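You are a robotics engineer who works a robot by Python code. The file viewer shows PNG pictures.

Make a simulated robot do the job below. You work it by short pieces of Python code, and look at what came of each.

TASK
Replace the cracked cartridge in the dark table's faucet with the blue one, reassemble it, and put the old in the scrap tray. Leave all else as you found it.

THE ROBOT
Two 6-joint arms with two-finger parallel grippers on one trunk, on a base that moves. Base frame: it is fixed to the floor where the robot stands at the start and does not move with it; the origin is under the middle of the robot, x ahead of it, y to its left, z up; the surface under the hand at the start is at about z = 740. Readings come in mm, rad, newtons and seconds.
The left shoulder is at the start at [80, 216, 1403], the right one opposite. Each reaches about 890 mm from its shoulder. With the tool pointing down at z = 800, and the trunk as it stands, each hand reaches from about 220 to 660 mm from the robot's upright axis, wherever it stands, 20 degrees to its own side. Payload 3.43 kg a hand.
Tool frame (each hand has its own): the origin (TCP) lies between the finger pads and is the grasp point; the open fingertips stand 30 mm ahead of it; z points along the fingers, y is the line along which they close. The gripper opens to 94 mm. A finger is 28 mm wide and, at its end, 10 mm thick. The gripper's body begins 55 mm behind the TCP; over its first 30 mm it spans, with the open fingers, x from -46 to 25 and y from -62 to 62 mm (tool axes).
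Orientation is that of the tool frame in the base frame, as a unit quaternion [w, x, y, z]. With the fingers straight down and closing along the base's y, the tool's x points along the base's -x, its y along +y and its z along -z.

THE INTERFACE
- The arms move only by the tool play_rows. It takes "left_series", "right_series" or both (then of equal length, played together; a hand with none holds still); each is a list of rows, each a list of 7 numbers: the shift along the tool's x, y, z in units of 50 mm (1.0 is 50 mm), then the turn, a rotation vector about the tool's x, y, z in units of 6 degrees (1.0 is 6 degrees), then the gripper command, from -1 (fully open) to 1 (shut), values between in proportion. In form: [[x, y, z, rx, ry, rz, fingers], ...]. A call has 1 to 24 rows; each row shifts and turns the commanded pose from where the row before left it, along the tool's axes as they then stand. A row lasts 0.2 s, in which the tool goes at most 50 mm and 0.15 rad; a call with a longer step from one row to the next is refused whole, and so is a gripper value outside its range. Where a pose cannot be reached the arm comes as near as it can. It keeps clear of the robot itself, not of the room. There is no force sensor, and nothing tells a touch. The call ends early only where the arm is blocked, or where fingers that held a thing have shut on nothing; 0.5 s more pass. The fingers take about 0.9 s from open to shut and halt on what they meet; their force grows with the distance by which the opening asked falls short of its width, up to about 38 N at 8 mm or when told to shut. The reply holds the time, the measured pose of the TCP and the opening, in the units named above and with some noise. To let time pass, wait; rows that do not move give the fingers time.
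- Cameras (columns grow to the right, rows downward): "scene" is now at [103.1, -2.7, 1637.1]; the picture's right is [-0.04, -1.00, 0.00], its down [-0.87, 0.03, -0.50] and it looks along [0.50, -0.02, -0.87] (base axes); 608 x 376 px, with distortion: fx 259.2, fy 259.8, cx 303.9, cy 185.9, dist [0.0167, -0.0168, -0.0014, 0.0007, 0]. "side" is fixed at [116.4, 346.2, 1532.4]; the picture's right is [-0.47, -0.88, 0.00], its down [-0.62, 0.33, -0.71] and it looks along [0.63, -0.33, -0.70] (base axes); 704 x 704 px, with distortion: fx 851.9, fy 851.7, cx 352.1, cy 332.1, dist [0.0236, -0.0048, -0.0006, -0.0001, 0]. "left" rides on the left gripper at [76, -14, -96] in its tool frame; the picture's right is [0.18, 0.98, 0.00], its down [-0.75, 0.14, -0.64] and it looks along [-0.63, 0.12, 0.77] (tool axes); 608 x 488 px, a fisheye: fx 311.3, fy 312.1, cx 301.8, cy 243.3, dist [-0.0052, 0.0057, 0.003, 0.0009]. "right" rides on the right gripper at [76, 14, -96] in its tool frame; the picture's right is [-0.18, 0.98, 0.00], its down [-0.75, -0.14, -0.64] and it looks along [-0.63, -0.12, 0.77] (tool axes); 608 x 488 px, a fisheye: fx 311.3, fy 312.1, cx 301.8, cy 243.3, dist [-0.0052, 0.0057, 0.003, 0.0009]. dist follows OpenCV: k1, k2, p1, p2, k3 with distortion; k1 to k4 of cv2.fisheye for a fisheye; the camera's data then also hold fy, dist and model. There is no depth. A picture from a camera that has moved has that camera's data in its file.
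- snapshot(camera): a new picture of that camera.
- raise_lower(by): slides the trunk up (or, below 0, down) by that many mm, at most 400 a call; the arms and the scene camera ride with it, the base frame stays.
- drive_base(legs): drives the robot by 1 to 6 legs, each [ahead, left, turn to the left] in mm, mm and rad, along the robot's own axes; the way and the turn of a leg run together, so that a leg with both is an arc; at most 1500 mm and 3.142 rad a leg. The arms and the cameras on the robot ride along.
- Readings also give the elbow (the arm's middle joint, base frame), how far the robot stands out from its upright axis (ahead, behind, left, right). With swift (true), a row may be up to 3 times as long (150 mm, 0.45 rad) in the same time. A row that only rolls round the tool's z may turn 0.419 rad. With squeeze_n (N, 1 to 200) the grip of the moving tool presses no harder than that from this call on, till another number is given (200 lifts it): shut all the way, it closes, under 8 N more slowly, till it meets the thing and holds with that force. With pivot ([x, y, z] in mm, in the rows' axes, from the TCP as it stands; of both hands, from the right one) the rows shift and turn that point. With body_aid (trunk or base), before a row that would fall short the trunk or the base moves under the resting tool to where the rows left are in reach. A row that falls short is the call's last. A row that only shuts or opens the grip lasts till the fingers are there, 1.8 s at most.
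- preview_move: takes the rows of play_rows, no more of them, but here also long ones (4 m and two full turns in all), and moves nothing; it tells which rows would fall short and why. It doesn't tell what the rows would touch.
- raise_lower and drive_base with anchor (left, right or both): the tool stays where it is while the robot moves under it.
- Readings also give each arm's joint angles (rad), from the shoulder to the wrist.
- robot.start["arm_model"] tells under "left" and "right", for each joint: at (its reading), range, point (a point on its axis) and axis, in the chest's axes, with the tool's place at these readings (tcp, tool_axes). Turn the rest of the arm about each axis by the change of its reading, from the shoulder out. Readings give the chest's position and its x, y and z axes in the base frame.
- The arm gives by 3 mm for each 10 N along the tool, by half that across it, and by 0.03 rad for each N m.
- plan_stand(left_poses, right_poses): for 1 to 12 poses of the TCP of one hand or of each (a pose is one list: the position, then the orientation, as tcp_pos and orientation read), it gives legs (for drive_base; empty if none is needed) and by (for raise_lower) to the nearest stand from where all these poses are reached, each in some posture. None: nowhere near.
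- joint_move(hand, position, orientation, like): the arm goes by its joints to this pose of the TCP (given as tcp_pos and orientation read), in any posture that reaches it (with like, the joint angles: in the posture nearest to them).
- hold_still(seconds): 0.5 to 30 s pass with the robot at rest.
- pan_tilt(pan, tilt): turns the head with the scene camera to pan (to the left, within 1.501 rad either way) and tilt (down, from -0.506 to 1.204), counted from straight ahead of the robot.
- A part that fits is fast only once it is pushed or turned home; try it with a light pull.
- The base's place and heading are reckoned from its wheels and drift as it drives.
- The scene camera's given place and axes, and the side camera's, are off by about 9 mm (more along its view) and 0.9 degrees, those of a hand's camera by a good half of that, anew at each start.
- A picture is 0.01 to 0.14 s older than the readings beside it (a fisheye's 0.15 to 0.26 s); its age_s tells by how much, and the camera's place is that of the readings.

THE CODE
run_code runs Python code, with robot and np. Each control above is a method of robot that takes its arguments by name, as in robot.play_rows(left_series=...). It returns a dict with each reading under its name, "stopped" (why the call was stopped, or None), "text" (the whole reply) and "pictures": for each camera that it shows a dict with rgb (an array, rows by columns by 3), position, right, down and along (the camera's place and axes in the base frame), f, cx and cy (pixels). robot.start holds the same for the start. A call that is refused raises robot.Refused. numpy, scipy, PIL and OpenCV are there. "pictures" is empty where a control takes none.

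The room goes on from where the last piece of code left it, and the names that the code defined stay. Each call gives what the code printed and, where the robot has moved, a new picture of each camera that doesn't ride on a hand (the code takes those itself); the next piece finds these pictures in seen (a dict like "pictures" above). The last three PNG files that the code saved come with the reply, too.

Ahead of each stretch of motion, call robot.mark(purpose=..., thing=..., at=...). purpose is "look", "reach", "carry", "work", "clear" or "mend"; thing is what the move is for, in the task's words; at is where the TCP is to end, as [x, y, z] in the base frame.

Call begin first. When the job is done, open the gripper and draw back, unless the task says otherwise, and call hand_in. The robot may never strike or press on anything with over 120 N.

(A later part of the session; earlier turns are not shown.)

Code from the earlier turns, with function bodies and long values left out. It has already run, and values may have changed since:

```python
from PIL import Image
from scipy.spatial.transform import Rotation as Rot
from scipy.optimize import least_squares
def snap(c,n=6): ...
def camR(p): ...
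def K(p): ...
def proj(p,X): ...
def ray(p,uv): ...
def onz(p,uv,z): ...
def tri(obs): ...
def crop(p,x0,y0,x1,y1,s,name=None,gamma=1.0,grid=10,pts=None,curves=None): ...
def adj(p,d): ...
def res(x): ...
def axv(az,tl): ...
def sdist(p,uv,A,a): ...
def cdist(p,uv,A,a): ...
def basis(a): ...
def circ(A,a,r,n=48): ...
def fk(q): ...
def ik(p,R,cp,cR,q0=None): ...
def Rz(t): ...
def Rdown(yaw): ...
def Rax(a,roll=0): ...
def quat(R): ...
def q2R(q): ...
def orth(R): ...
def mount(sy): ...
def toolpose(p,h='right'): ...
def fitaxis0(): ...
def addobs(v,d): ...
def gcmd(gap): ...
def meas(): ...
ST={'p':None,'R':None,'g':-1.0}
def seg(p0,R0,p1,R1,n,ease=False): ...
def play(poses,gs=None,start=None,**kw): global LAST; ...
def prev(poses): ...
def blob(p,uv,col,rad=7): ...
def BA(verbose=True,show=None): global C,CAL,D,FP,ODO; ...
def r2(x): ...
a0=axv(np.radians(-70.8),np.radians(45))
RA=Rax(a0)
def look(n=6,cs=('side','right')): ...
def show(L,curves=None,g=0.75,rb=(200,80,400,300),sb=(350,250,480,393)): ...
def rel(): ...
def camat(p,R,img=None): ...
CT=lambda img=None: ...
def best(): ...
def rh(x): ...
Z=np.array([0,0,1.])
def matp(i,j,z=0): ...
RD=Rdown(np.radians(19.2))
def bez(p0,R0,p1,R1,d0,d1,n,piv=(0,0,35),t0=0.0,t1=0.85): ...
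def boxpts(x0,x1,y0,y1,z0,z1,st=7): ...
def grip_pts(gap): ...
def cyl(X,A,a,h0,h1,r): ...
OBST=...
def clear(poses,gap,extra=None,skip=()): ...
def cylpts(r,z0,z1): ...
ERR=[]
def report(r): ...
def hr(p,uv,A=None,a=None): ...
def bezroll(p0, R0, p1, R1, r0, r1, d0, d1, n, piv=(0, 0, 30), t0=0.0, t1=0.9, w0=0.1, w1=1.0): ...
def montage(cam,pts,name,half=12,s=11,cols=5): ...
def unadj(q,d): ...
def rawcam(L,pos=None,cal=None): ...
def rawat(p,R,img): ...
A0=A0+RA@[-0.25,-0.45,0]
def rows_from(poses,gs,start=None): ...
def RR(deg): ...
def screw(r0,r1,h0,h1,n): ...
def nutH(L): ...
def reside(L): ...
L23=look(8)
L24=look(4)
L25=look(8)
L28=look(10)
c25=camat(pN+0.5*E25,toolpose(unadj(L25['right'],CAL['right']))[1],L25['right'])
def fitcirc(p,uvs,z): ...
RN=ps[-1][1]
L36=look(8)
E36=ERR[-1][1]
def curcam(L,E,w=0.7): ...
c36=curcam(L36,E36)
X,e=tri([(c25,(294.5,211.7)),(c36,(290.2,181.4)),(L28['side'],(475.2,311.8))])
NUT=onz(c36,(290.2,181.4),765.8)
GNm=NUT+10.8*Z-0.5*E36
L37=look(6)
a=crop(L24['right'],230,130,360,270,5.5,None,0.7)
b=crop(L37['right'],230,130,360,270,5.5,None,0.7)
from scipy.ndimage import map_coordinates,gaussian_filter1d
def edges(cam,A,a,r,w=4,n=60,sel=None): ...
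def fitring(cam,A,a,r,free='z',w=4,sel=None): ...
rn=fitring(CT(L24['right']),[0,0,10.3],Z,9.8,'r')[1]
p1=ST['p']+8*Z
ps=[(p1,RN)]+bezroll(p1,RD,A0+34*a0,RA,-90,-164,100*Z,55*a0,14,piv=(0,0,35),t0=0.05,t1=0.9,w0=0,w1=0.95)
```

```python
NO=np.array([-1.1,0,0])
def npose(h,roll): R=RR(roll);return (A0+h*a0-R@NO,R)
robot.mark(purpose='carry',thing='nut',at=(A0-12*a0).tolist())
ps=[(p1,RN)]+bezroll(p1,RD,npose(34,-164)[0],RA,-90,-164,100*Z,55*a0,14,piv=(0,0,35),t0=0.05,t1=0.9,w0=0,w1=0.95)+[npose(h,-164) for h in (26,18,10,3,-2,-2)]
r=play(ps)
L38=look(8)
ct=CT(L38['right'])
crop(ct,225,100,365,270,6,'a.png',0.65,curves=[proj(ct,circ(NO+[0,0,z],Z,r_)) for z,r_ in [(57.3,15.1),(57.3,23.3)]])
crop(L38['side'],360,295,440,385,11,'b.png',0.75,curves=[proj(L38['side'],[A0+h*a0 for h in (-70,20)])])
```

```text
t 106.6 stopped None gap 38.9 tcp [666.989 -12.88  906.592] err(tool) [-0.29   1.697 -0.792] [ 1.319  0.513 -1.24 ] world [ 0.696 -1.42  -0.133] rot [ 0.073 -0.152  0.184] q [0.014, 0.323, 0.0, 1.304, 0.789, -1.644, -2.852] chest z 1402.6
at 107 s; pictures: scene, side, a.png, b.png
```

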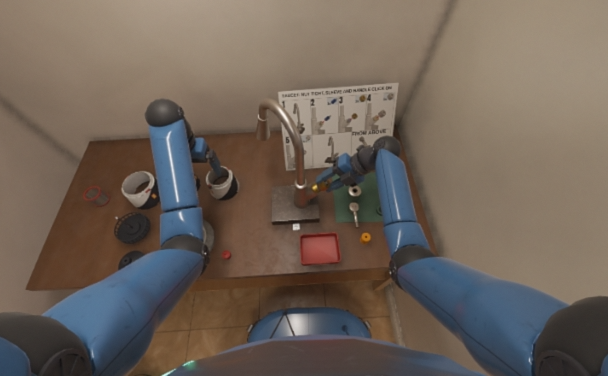

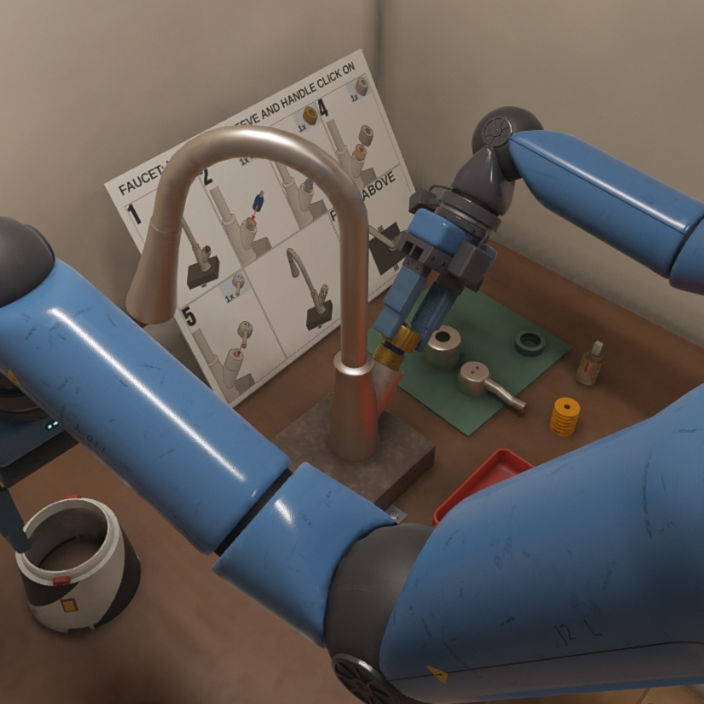

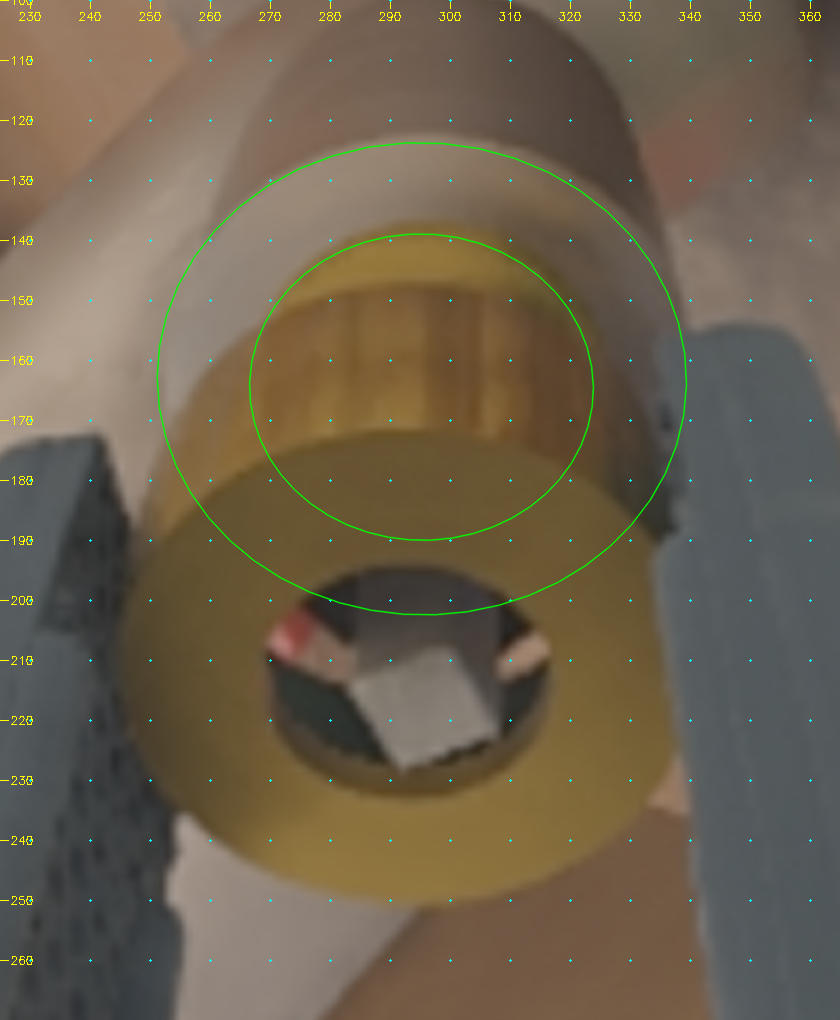

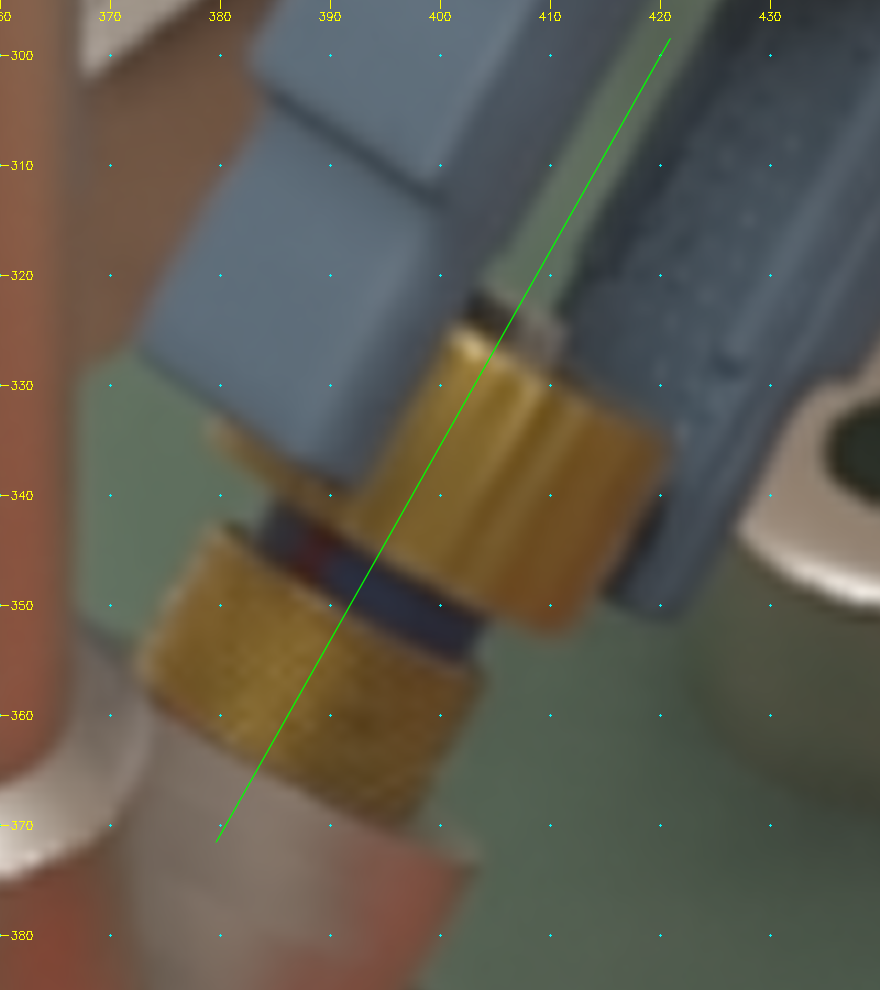

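```python
NO=np.array([-1.3,-0.25,0])
r=play([npose(h,-164) for h in (-5,-8,-10,-12,-14.3)])
L39=look(6);print(nutH(reside(L39)),rel())
show(L39,None,g=0.65,rb=(225,100,365,270),sb=(360,295,440,385))
```

```text
t 107.9 stopped None gap 38.9 tcp [665.643  -4.291 899.004] err(tool) [ 0.816  0.362 -1.678] [-0.363  0.105 -2.938] world [ 0.748 -1.682  1.429] rot [ 0.165 -0.106  0.126] q [-0.003, 0.326, 0.0, 1.276, 0.789, -1.616, -2.859] chest z 1402.7
-47.28877566115687 (array([-1.865, -1.171, 12.622]), array([  -0.119,   -0.257, -163.874]))
at 108 s; pictures: scene, side, a.png, b.png
```

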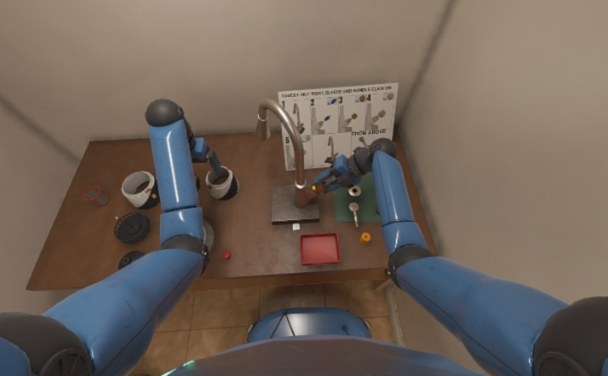

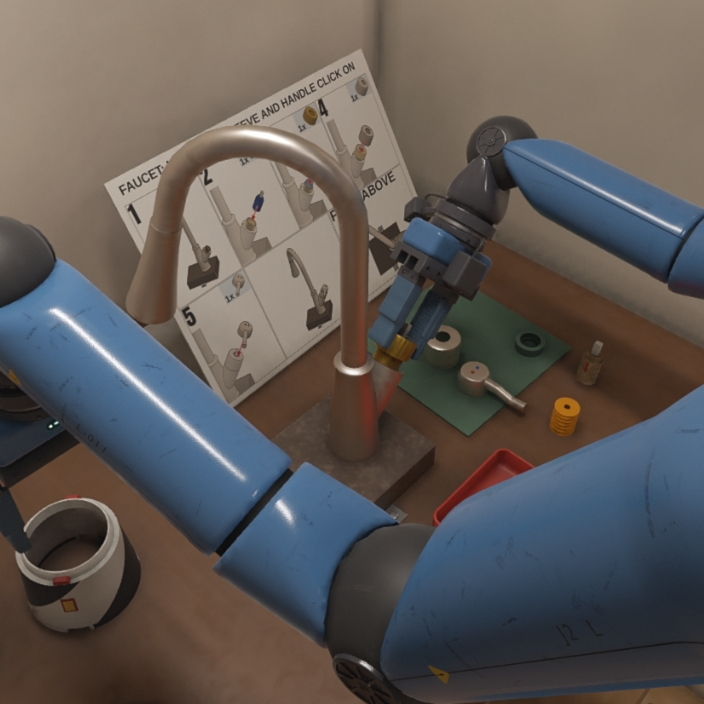

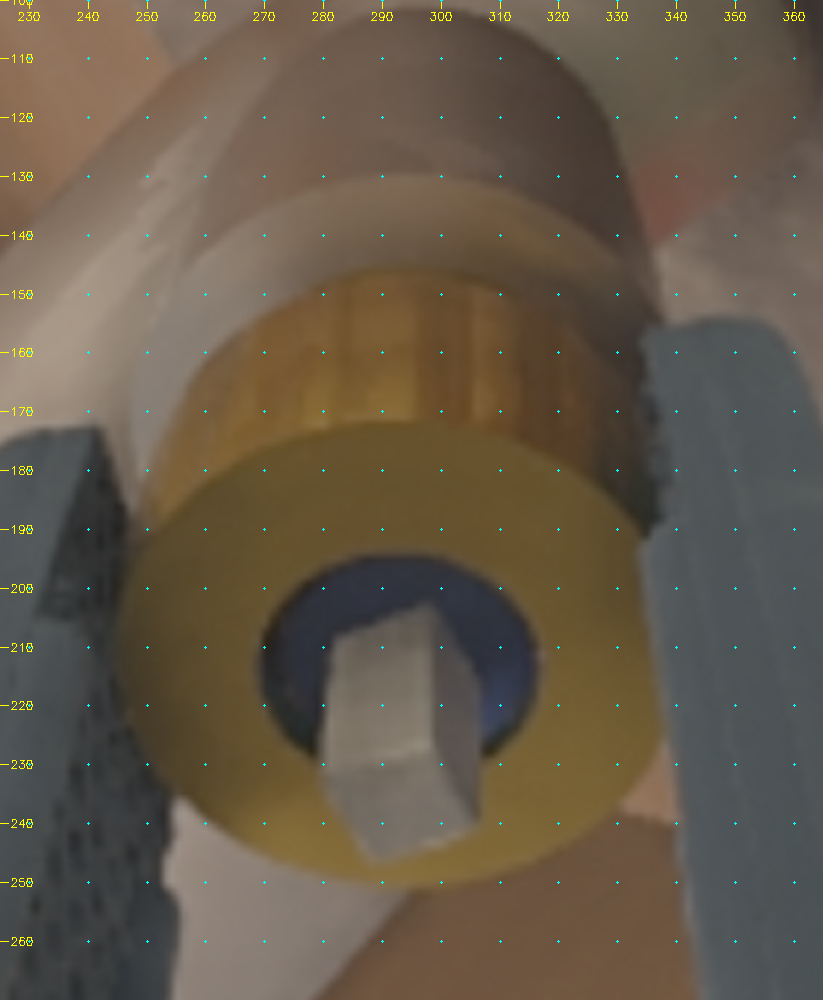

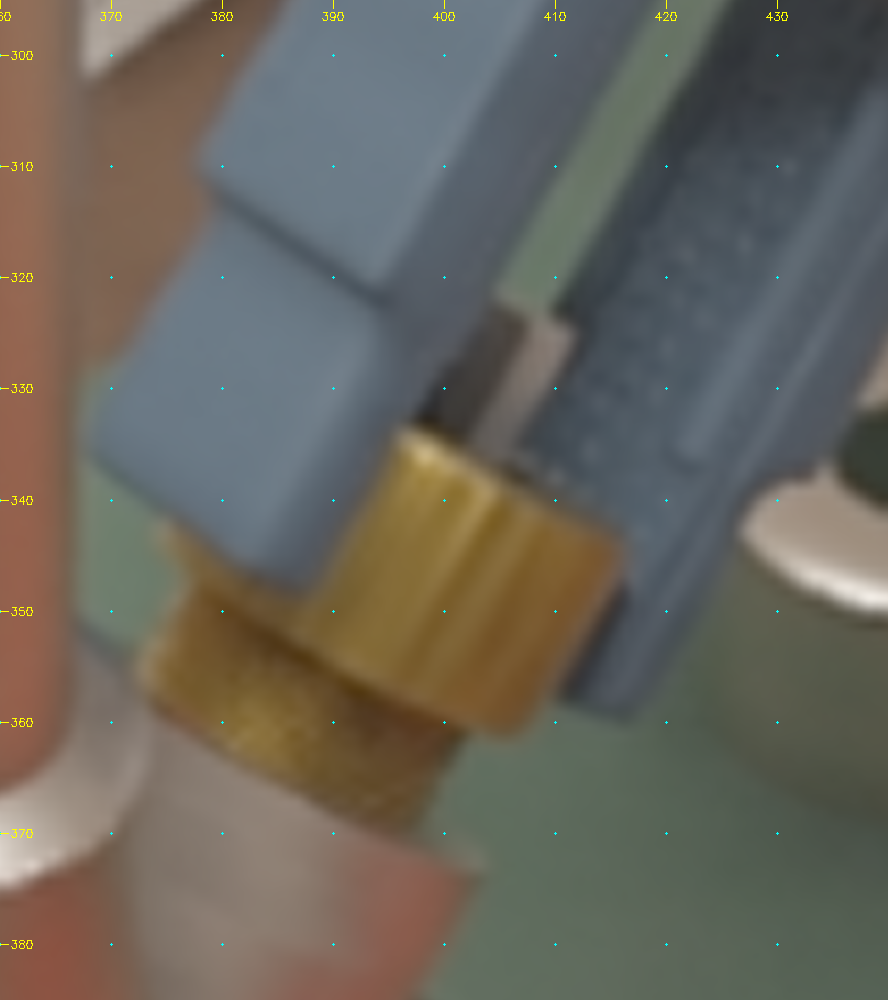

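```python
def playp(poses,piv):
    global LAST
    piv=np.array(piv,float)
    rows=rows_from([(p+R@piv,R) for p,R in poses],[ST['g']]*len(poses),(ST['p']+ST['R']@piv,ST['R']))
    r=robot.play_rows(right_series=rows,pivot=piv.tolist());LAST=r;ST['p'],ST['R']=poses[-1];report(r);return r
robot.mark(purpose='work',thing='nut',at=(A0-18.5*a0).tolist())
ps=[npose(-14.3-0.1*i,-164+8*i) for i in range(1,8)]+[npose(-15.0,-108+17*i) for i in range(1,17)]
try: r=playp(ps,NO)
except robot.Refused as e: print('refused',e)
L40=look(6);print(nutH(reside(L40)),rel())
show(L40,None,g=0.65,rb=(225,100,365,270),sb=(360,295,440,385))
```

```text
t 112.9 stopped None gap 38.9 tcp [664.795  -3.267 899.503] err(tool) [ 0.063  0.076 -1.849] [-0.607  0.443 -1.393] world [ 0.273 -1.361  0.917] rot [ 0.094 -0.198  0.459] q [-0.005, 0.326, 0.0, 1.276, 0.787, -1.613, 2.871] chest z 1402.2
-48.65087032526064 (array([-1.401,  0.062, 13.151]), array([  0.303,   0.095, 164.458]))
at 113 s; pictures: scene, side, a.png, b.png
```

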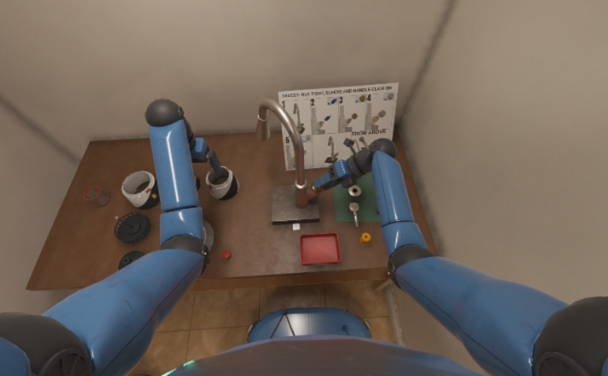

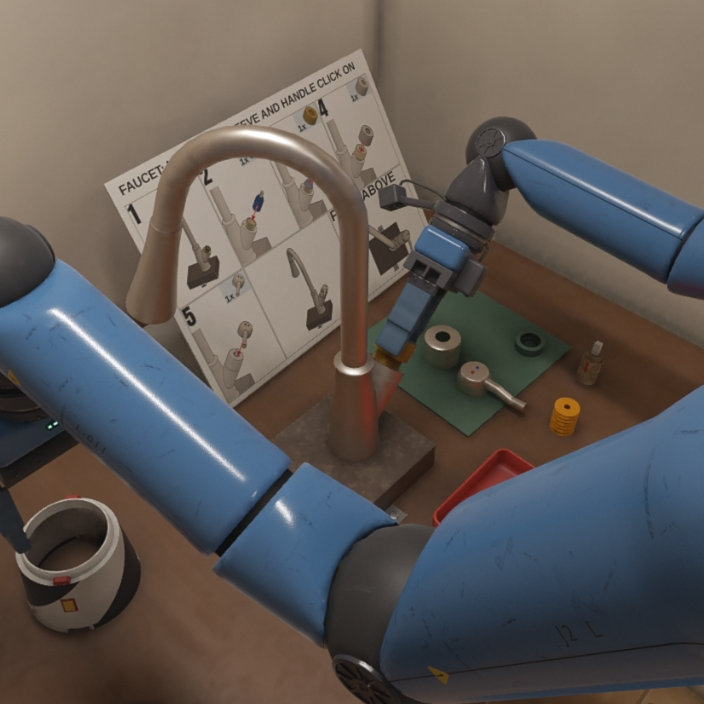

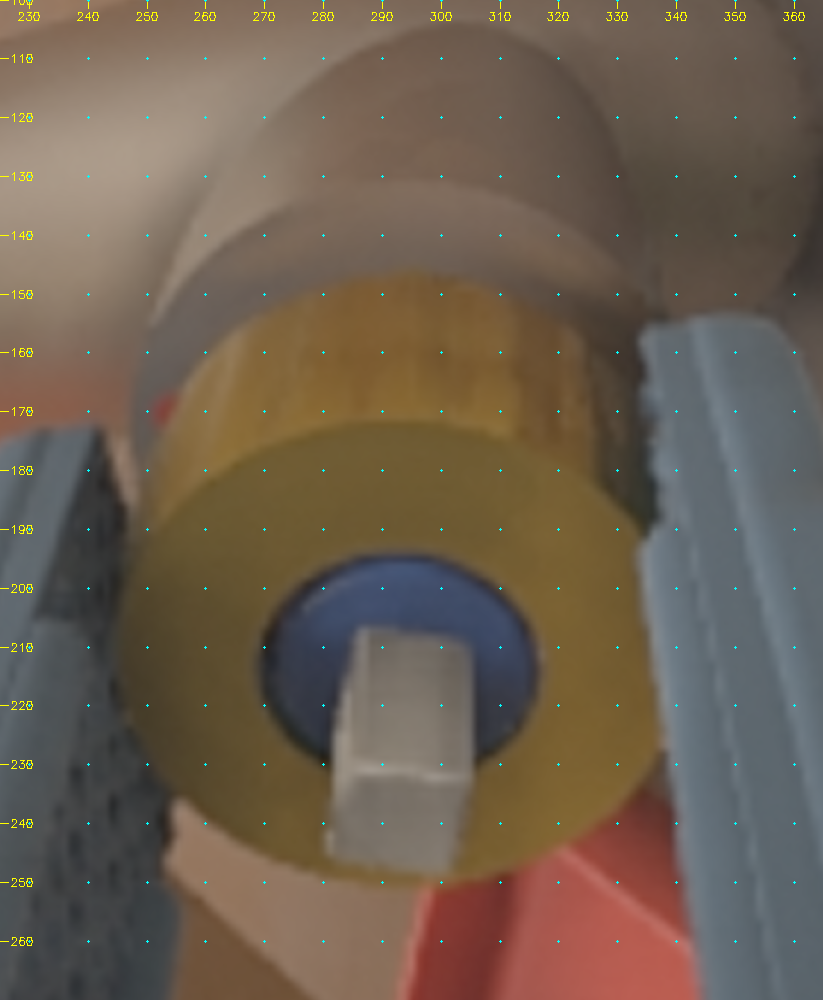

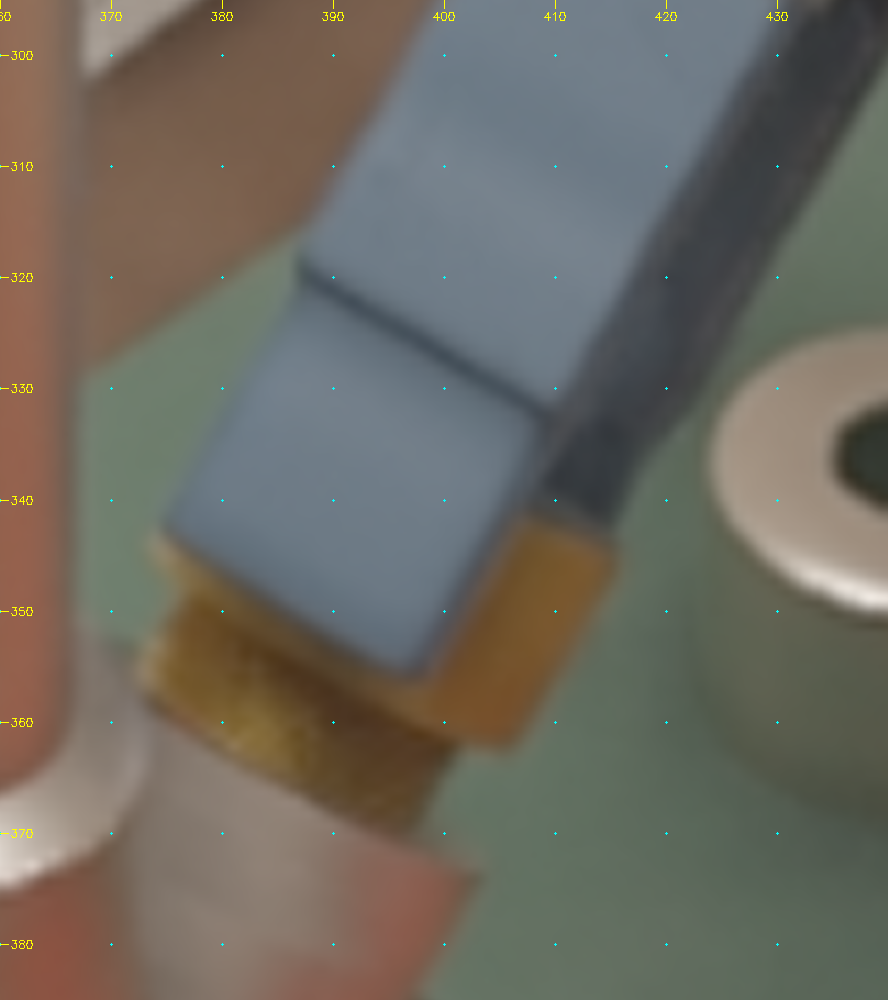

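```python
r=play([npose(-14,164)]*2+[(A0-16.2*a0,RR(156))]+screw(156,-166,-16.2,-16.2,14)+[(A0-16.2*a0,RR(-166))]*2,[gcmd(52)]*18+[1])
La=look(4)
r=play(screw(-166,-158,-16.2,-17.3,1)+screw(-158,164,-17.3,-17.3,18))
L41=look(6);print(nutH(reside(La)),nutH(reside(L41)),rel())
show(L41,None,g=0.65,rb=(225,100,365,270),sb=(360,295,440,385))
```

```text
t 117.8 stopped None gap 38.9 tcp [665.638  -2.684 897.536] err(tool) [ 2.592  0.523 -1.465] [ 1.75   0.861 -1.821] world [ 2.491 -1.258  0.315] rot [ 0.355 -0.015  0.143] q [-0.007, 0.323, 0.0, 1.274, 0.791, -1.606, -2.894] chest z 1403.1
t 122.2 stopped None gap 38.9 tcp [663.462  -0.9   896.478] err(tool) [ 0.833  0.432 -0.12 ] [ 0.944 -0.118  0.692] world [ 0.759  0.549 -0.136] rot [0.086 0.055 0.503] q [-0.01, 0.325, 0.0, 1.271, 0.787, -1.604, 2.873] chest z 1403.1
-48.637945595298845 -49.918907091468164 (array([-0.92 , -0.186, 17.18 ]), array([ -0.062,   0.135, 164.503]))
at 122 s; pictures: scene, side, a.png, b.png
```

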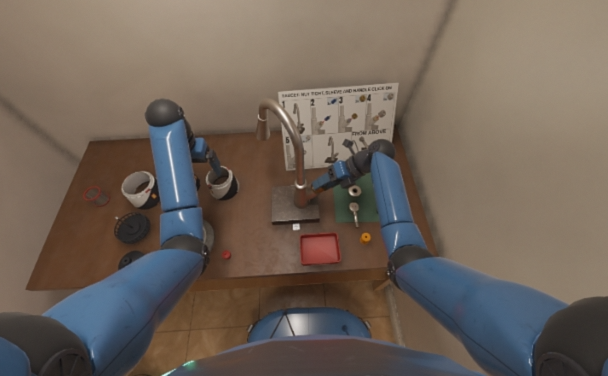

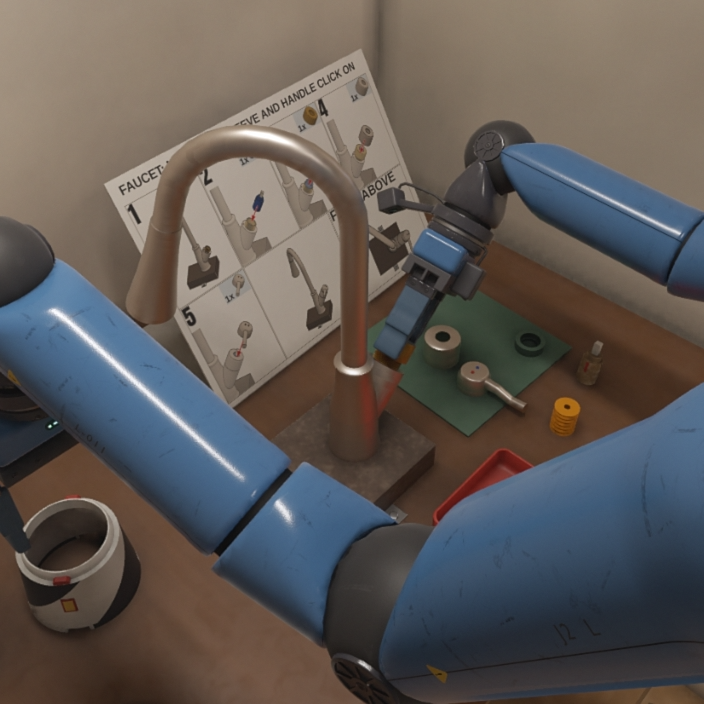

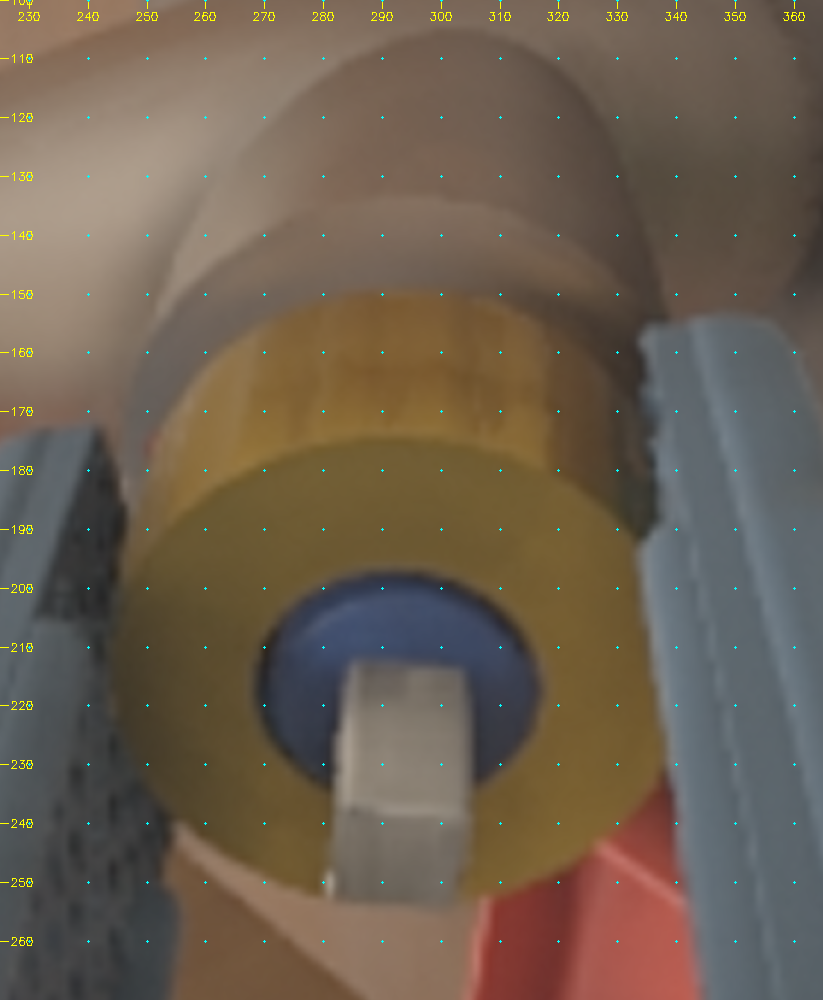

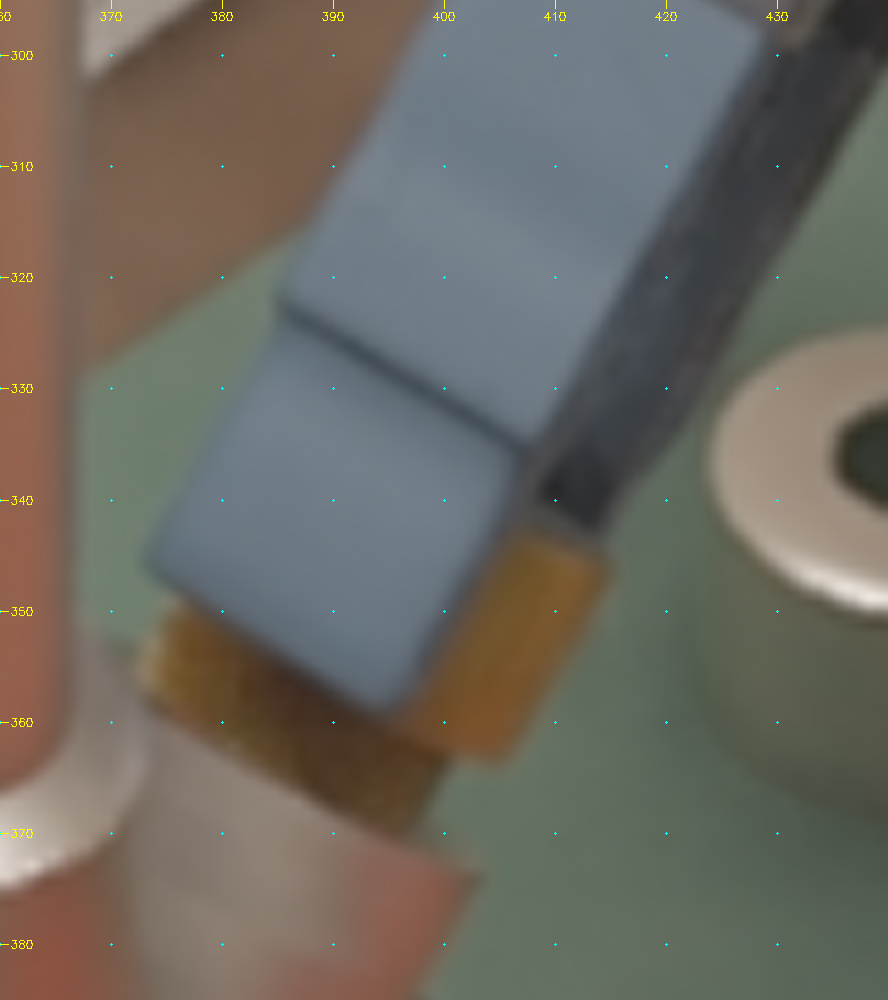

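```python
r=play([(A0-17.3*a0,RR(164))]+screw(164,-166,-17.3,-17.3,14)+[(A0-17.3*a0,RR(-166))]*2,[gcmd(52)]*16+[1])
La=look(4)
r=play(screw(-166,-158,-17.3,-18.5,1)+screw(-158,140,-18.5,-18.5,16)+screw(140,164,-18.5,-18.5,3))
L42=look(6);print(nutH(reside(La)),nutH(reside(L42)),rel())
show(L42,None,g=0.65,rb=(225,100,365,270),sb=(360,295,440,385))
```

```text
t 127.1 stopped None gap 38.9 tcp [663.278  -1.784 896.681] err(tool) [ 0.585  0.462 -0.811] [0.21  0.013 0.113] world [ 0.467 -0.343  0.016] rot [ 0.447 -0.153  0.204] q [-0.009, 0.323, 0.0, 1.269, 0.792, -1.604, -2.897] chest z 1403.0
t 131.5 stopped None gap 38.9 tcp [663.478  -0.38  894.436] err(tool) [0.709 1.541 0.468] [ 0.604 -0.034  1.014] world [ 0.746  0.408 -0.908] rot [ 0.181 -0.117  0.322] q [-0.012, 0.323, 0.0, 1.265, 0.789, -1.6, 2.868] chest z 1401.9
-49.92526023966189 -51.14573419503461 (array([-1.107, -1.286, 18.968]), array([  0.204,   0.236, 164.321]))
at 131 s; pictures: scene, side, a.png, b.png
```

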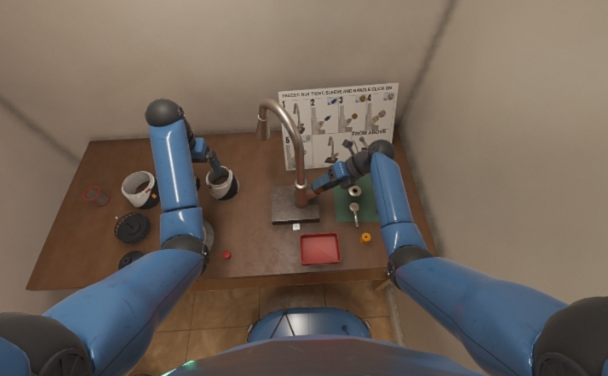

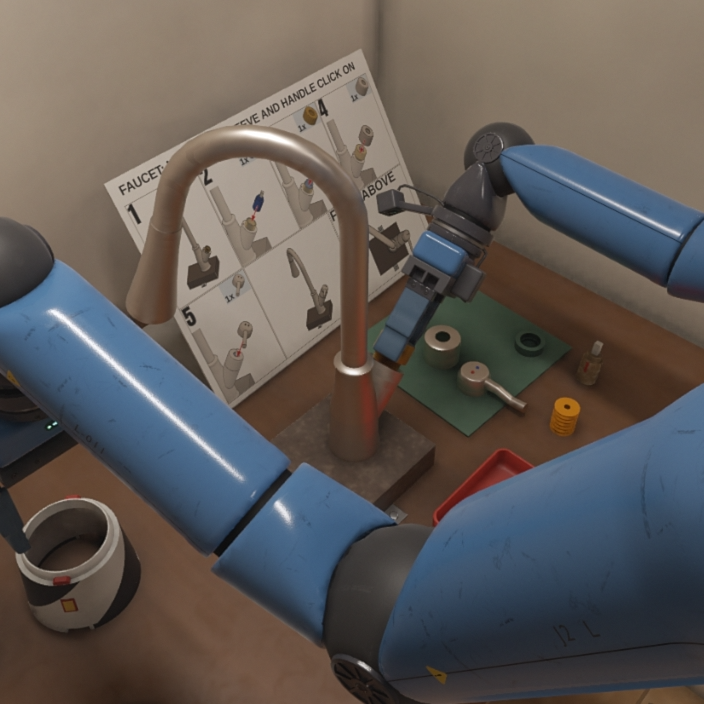

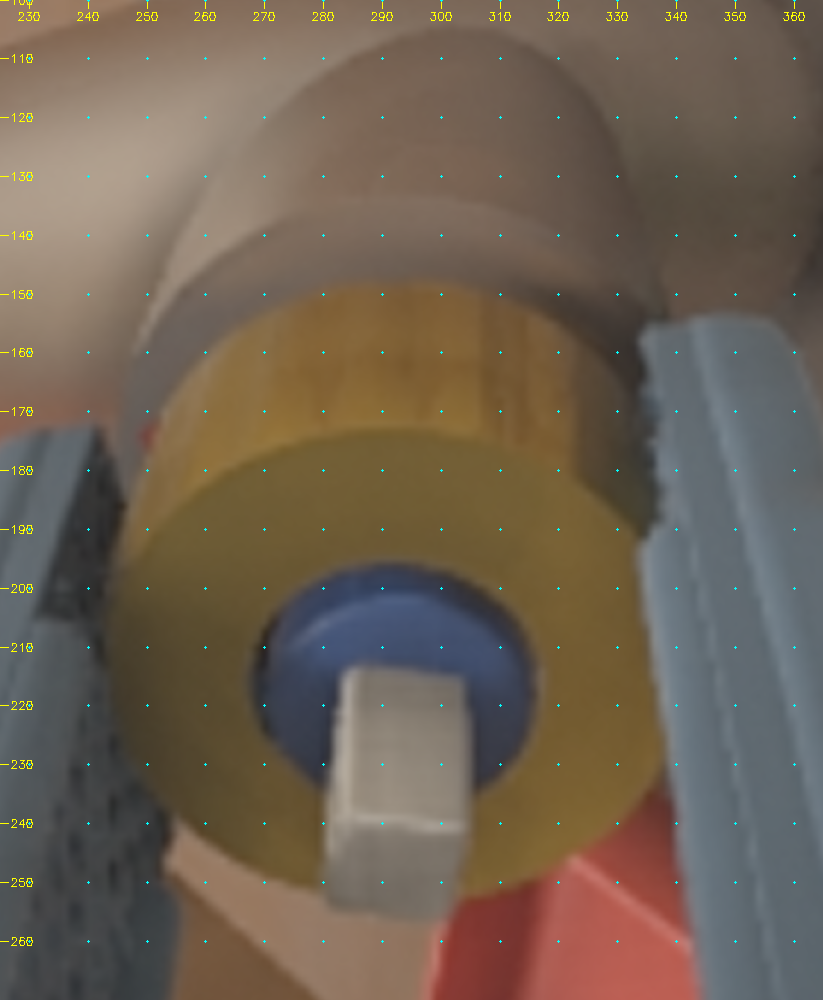

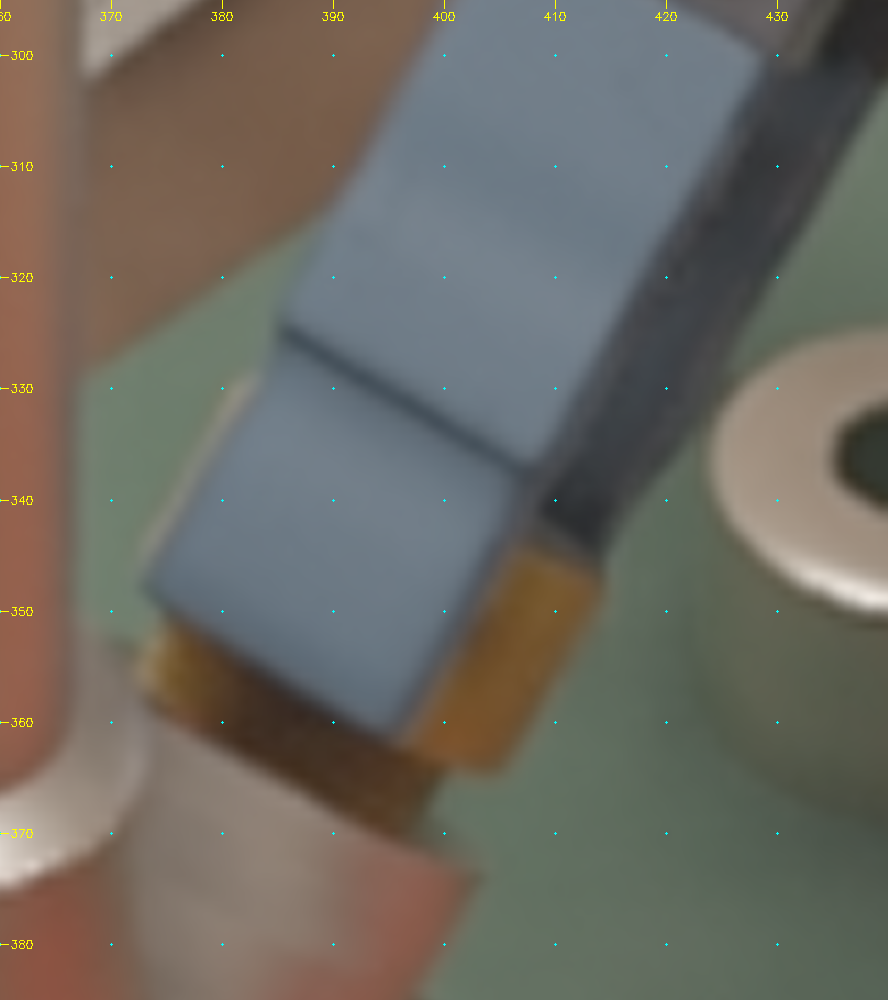

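```python
r=play(screw(164,164,-18.5,-18.5,1)+screw(164,-76,-18.5,-18.5,11)+[(A0-18.5*a0,RR(-76))]*2,[gcmd(52)]*13+[1])
La=look(6);print(nutH(reside(La)))
r=play(screw(-76,-36,-18.5,-18.5,5))
L43=look(6);print(nutH(reside(L43)),rel())
a=crop(La['right'],230,130,360,270,5.5,None,0.65);b=crop(L43['right'],230,130,360,270,5.5,None,0.65)
Image.fromarray(np.hstack([a,b])).save('a.png')
```

```text
t 135.9 stopped None gap 38.9 tcp [661.978   0.006 894.817] err(tool) [0.442 0.078 0.805] [-0.319 -0.699  0.532] world [ 0.146  0.451 -0.568] rot [-0.001 -0.001  0.133] q [-0.012, 0.323, 0.0, 1.271, 0.785, -1.6, -1.323] chest z 1402.1
-39.4173948667134
t 137.3 stopped None gap 38.9 tcp [662.186  -0.225 895.972] err(tool) [-0.07   0.201 -0.214] [-0.593 -0.204  0.716] world [ 0.151  0.385 -0.041] rot [-0.052 -0.149  0.474] q [-0.012, 0.321, 0.0, 1.271, 0.787, -1.599, -0.621] chest z 1402.1
-39.45053334459831 (array([ 0.062,  0.204, 18.286]), array([ -0.097,  -0.128, -35.526]))
at 137 s; pictures: scene, side, a.png
```

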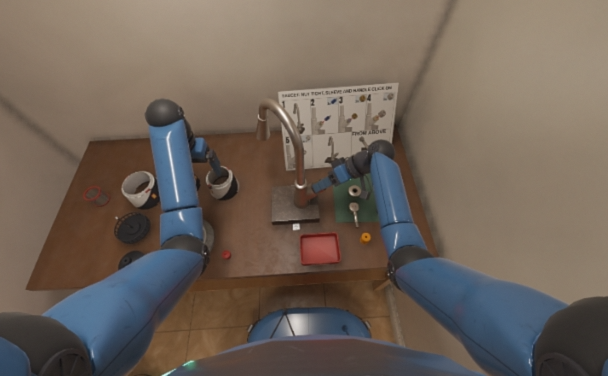

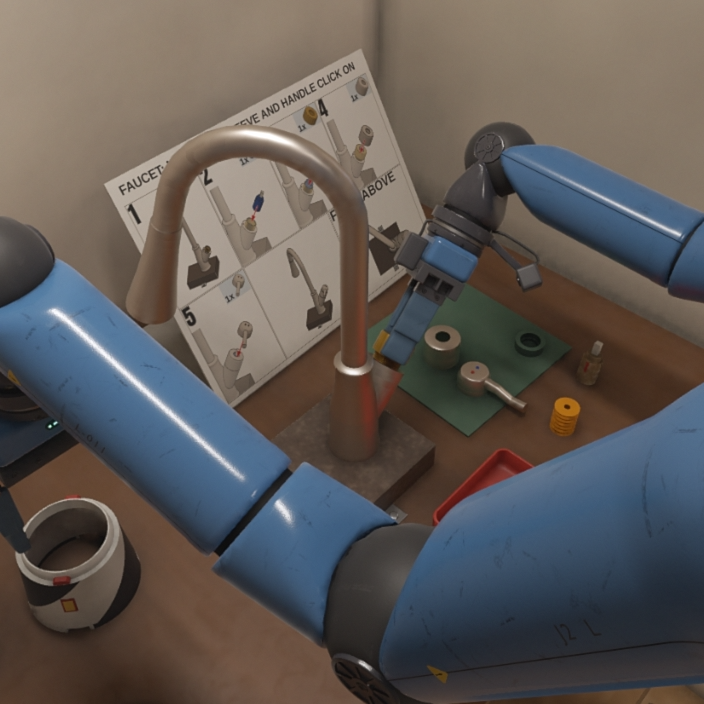

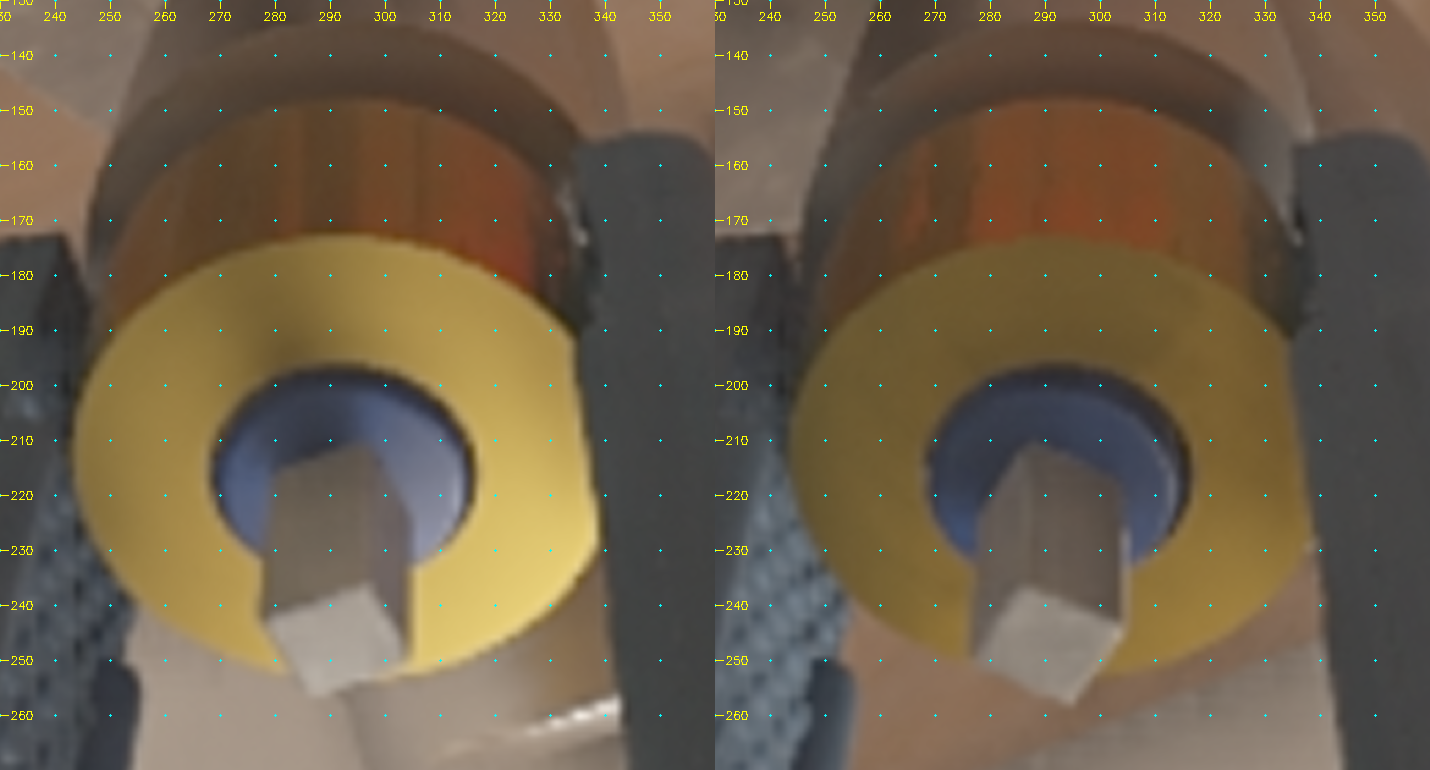

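```python
roll=-36
for k in range(6):
    r=play(screw(roll,roll+16,-18.5,-18.5,2));roll+=16
    lag=np.degrees(Rot.from_matrix(ST['R'].T@meas()[1]).as_rotvec())[2]
    lag2=np.degrees(Rot.from_matrix(ST['R'].T@q2R(r['right_orientation'])).as_rotvec())[2]
    print('roll',roll,'lag',lag,lag2)
    if r['stopped'] or lag<-0.35 or abs(r['right_finger_gap']-38.9)>0.25: break
L44=look(6);print(nutH(reside(L44)),rel())
show(L44,None,g=0.65,rb=(225,100,365,270),sb=(360,295,440,385))
```

```text
t 138.0 stopped None gap 38.9 tcp [661.682  -1.03  895.641] err(tool) [ 0.909 -0.148 -0.401] [-0.68   0.019  0.782] world [-0.102  0.033 -0.206] rot [-0.033 -0.061  0.495] q [-0.012, 0.321, 0.0, 1.271, 0.785, -1.599, -0.34] chest z 1402.2
roll -20 lag 0.49542397218188244 0.42271607350839663
t 138.7 stopped None gap 38.9 tcp [662.341  -0.631 896.069] err(tool) [ 0.052 -0.031 -0.59 ] [-0.686  0.27   0.849] world [0.228 0.282 0.008] rot [-0.082 -0.003  0.43 ] q [-0.014, 0.323, 0.0, 1.271, 0.785, -1.6, -0.061] chest z 1402.1
roll -4 lag 0.4296081550152205 0.3765372073513179
t 139.4 stopped None gap 38.9 tcp [661.823   0.017 896.206] err(tool) [ 0.447  0.534 -0.134] [-0.488  0.451  0.872] world [-0.081  0.606  0.077] rot [0.015 0.008 0.267] q [-0.012, 0.321, 0.0, 1.271, 0.785, -1.6, 0.213] chest z 1403.2
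roll 12 lag 0.2669232926086316 0.35884984891184984
t 140.2 stopped None gap 38.9 tcp [661.678  -0.425 895.458] err(tool) [ 0.454 -0.44   0.134] [-0.342  0.643  0.939] world [-0.153  0.435 -0.297] rot [0.058 0.053 0.026] q [-0.014, 0.323, 0.0, 1.271, 0.785, -1.6, 0.49] chest z 1403.1
roll 28 lag 0.025895754900612716 0.16336733635324852
t 140.9 stopped None gap 38.6 tcp [664.605   0.353 895.257] err(tool) [-2.067  1.332  0.115] [-1.907 -0.734  0.376] world [ 1.76  -0.076 -0.998] rot [-0.081  0.16  -1.165] q [-0.012, 0.325, 0.0, 1.265, 0.789, -1.6, 0.747] chest z 1403.1
roll 44 lag -1.1646430800528318 -1.0093496487661067
-51.77793459692081 (array([-2.412, -0.478, 18.615]), array([-0.138,  0.121, 42.835]))
at 141 s; pictures: scene, side, a.png, b.png
```

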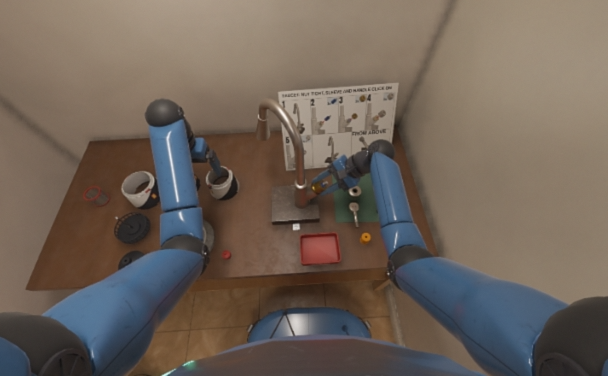

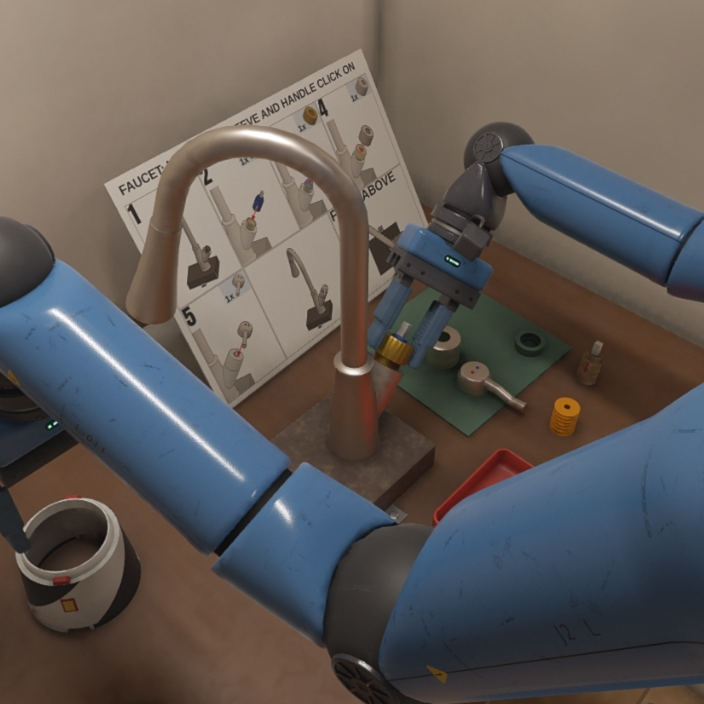

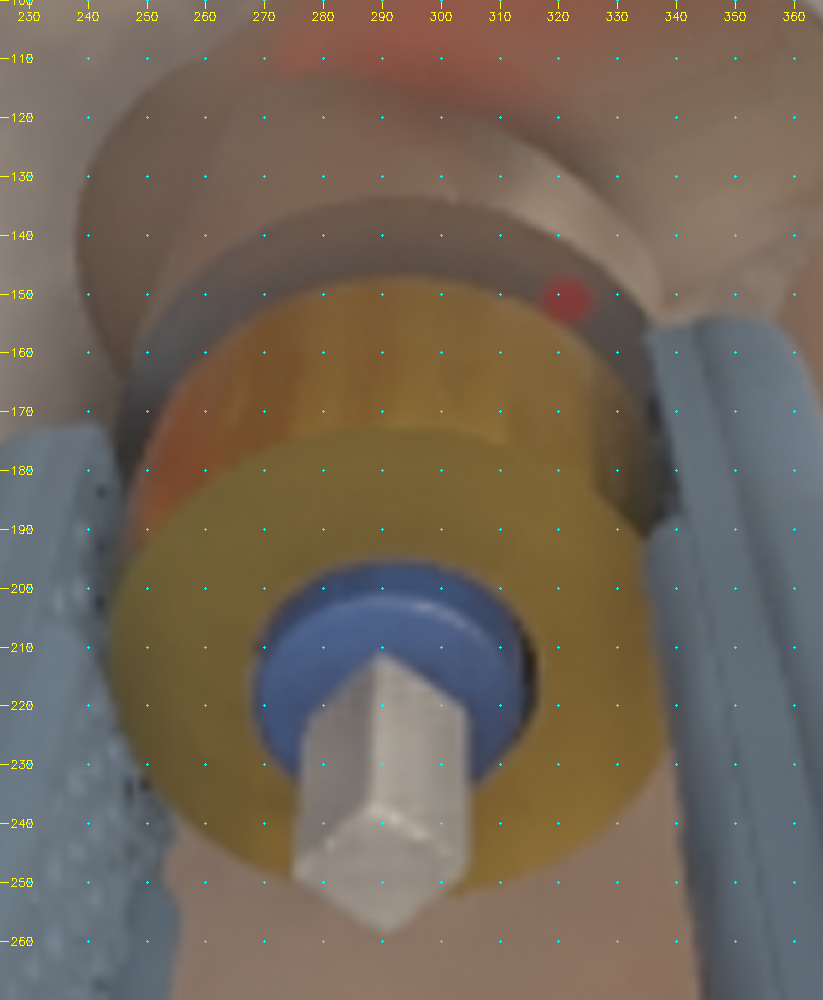

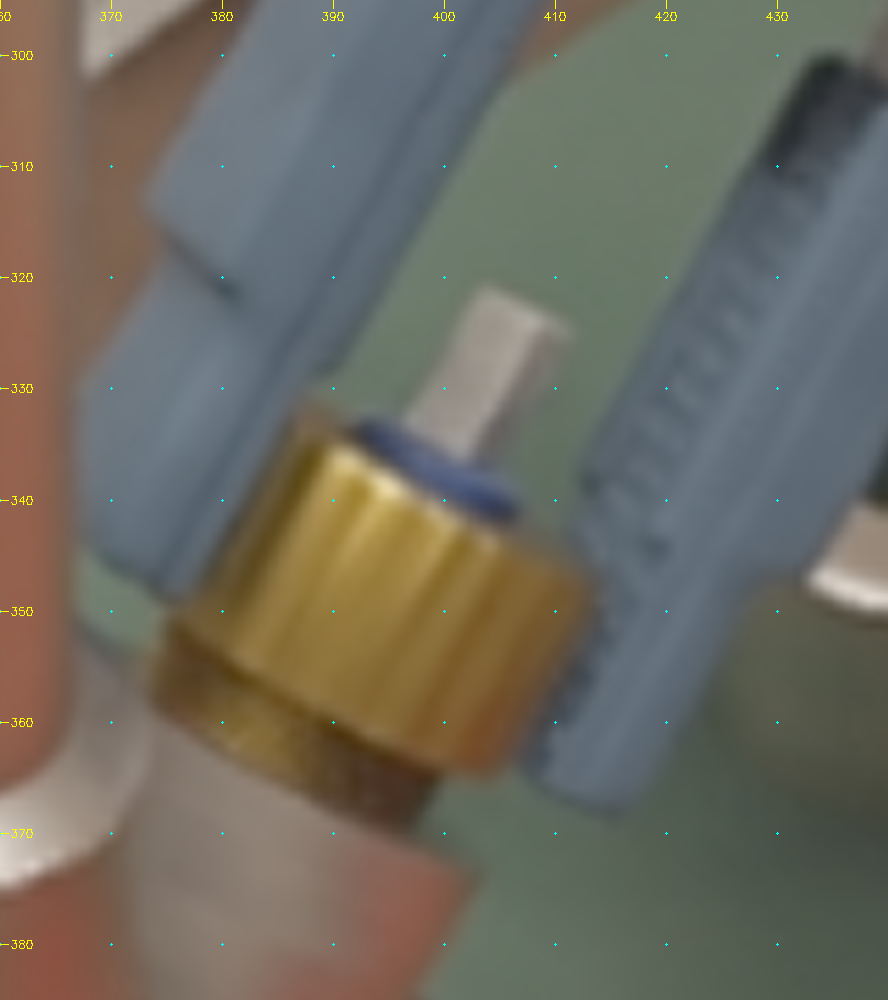

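```python
r=play(screw(44,51,-18.5,-18.5,2))
L45=look(8);print(nutH(reside(L45)),rel())
a=crop(L44['side'],365,315,425,380,11,None,0.75);b=crop(L45['side'],365,315,425,380,11,None,0.75)
Image.fromarray(np.hstack([a,b])).save('b.png')
```

```text
t 141.7 stopped None gap 39.7 tcp [662.275  -0.298 895.591] err(tool) [-0.104 -0.087 -0.015] [-1.99  -0.587  0.172] world [ 0.595 -0.502 -0.781] rot [-0.002  0.217 -0.802] q [-0.01, 0.325, 0.0, 1.265, 0.789, -1.6, 0.874] chest z 1403.1
-52.16953818532758 (array([ 0.002, -0.135, 18.485]), array([-0.099,  0.202, 50.198]))
at 142 s; pictures: scene, side, b.png
```

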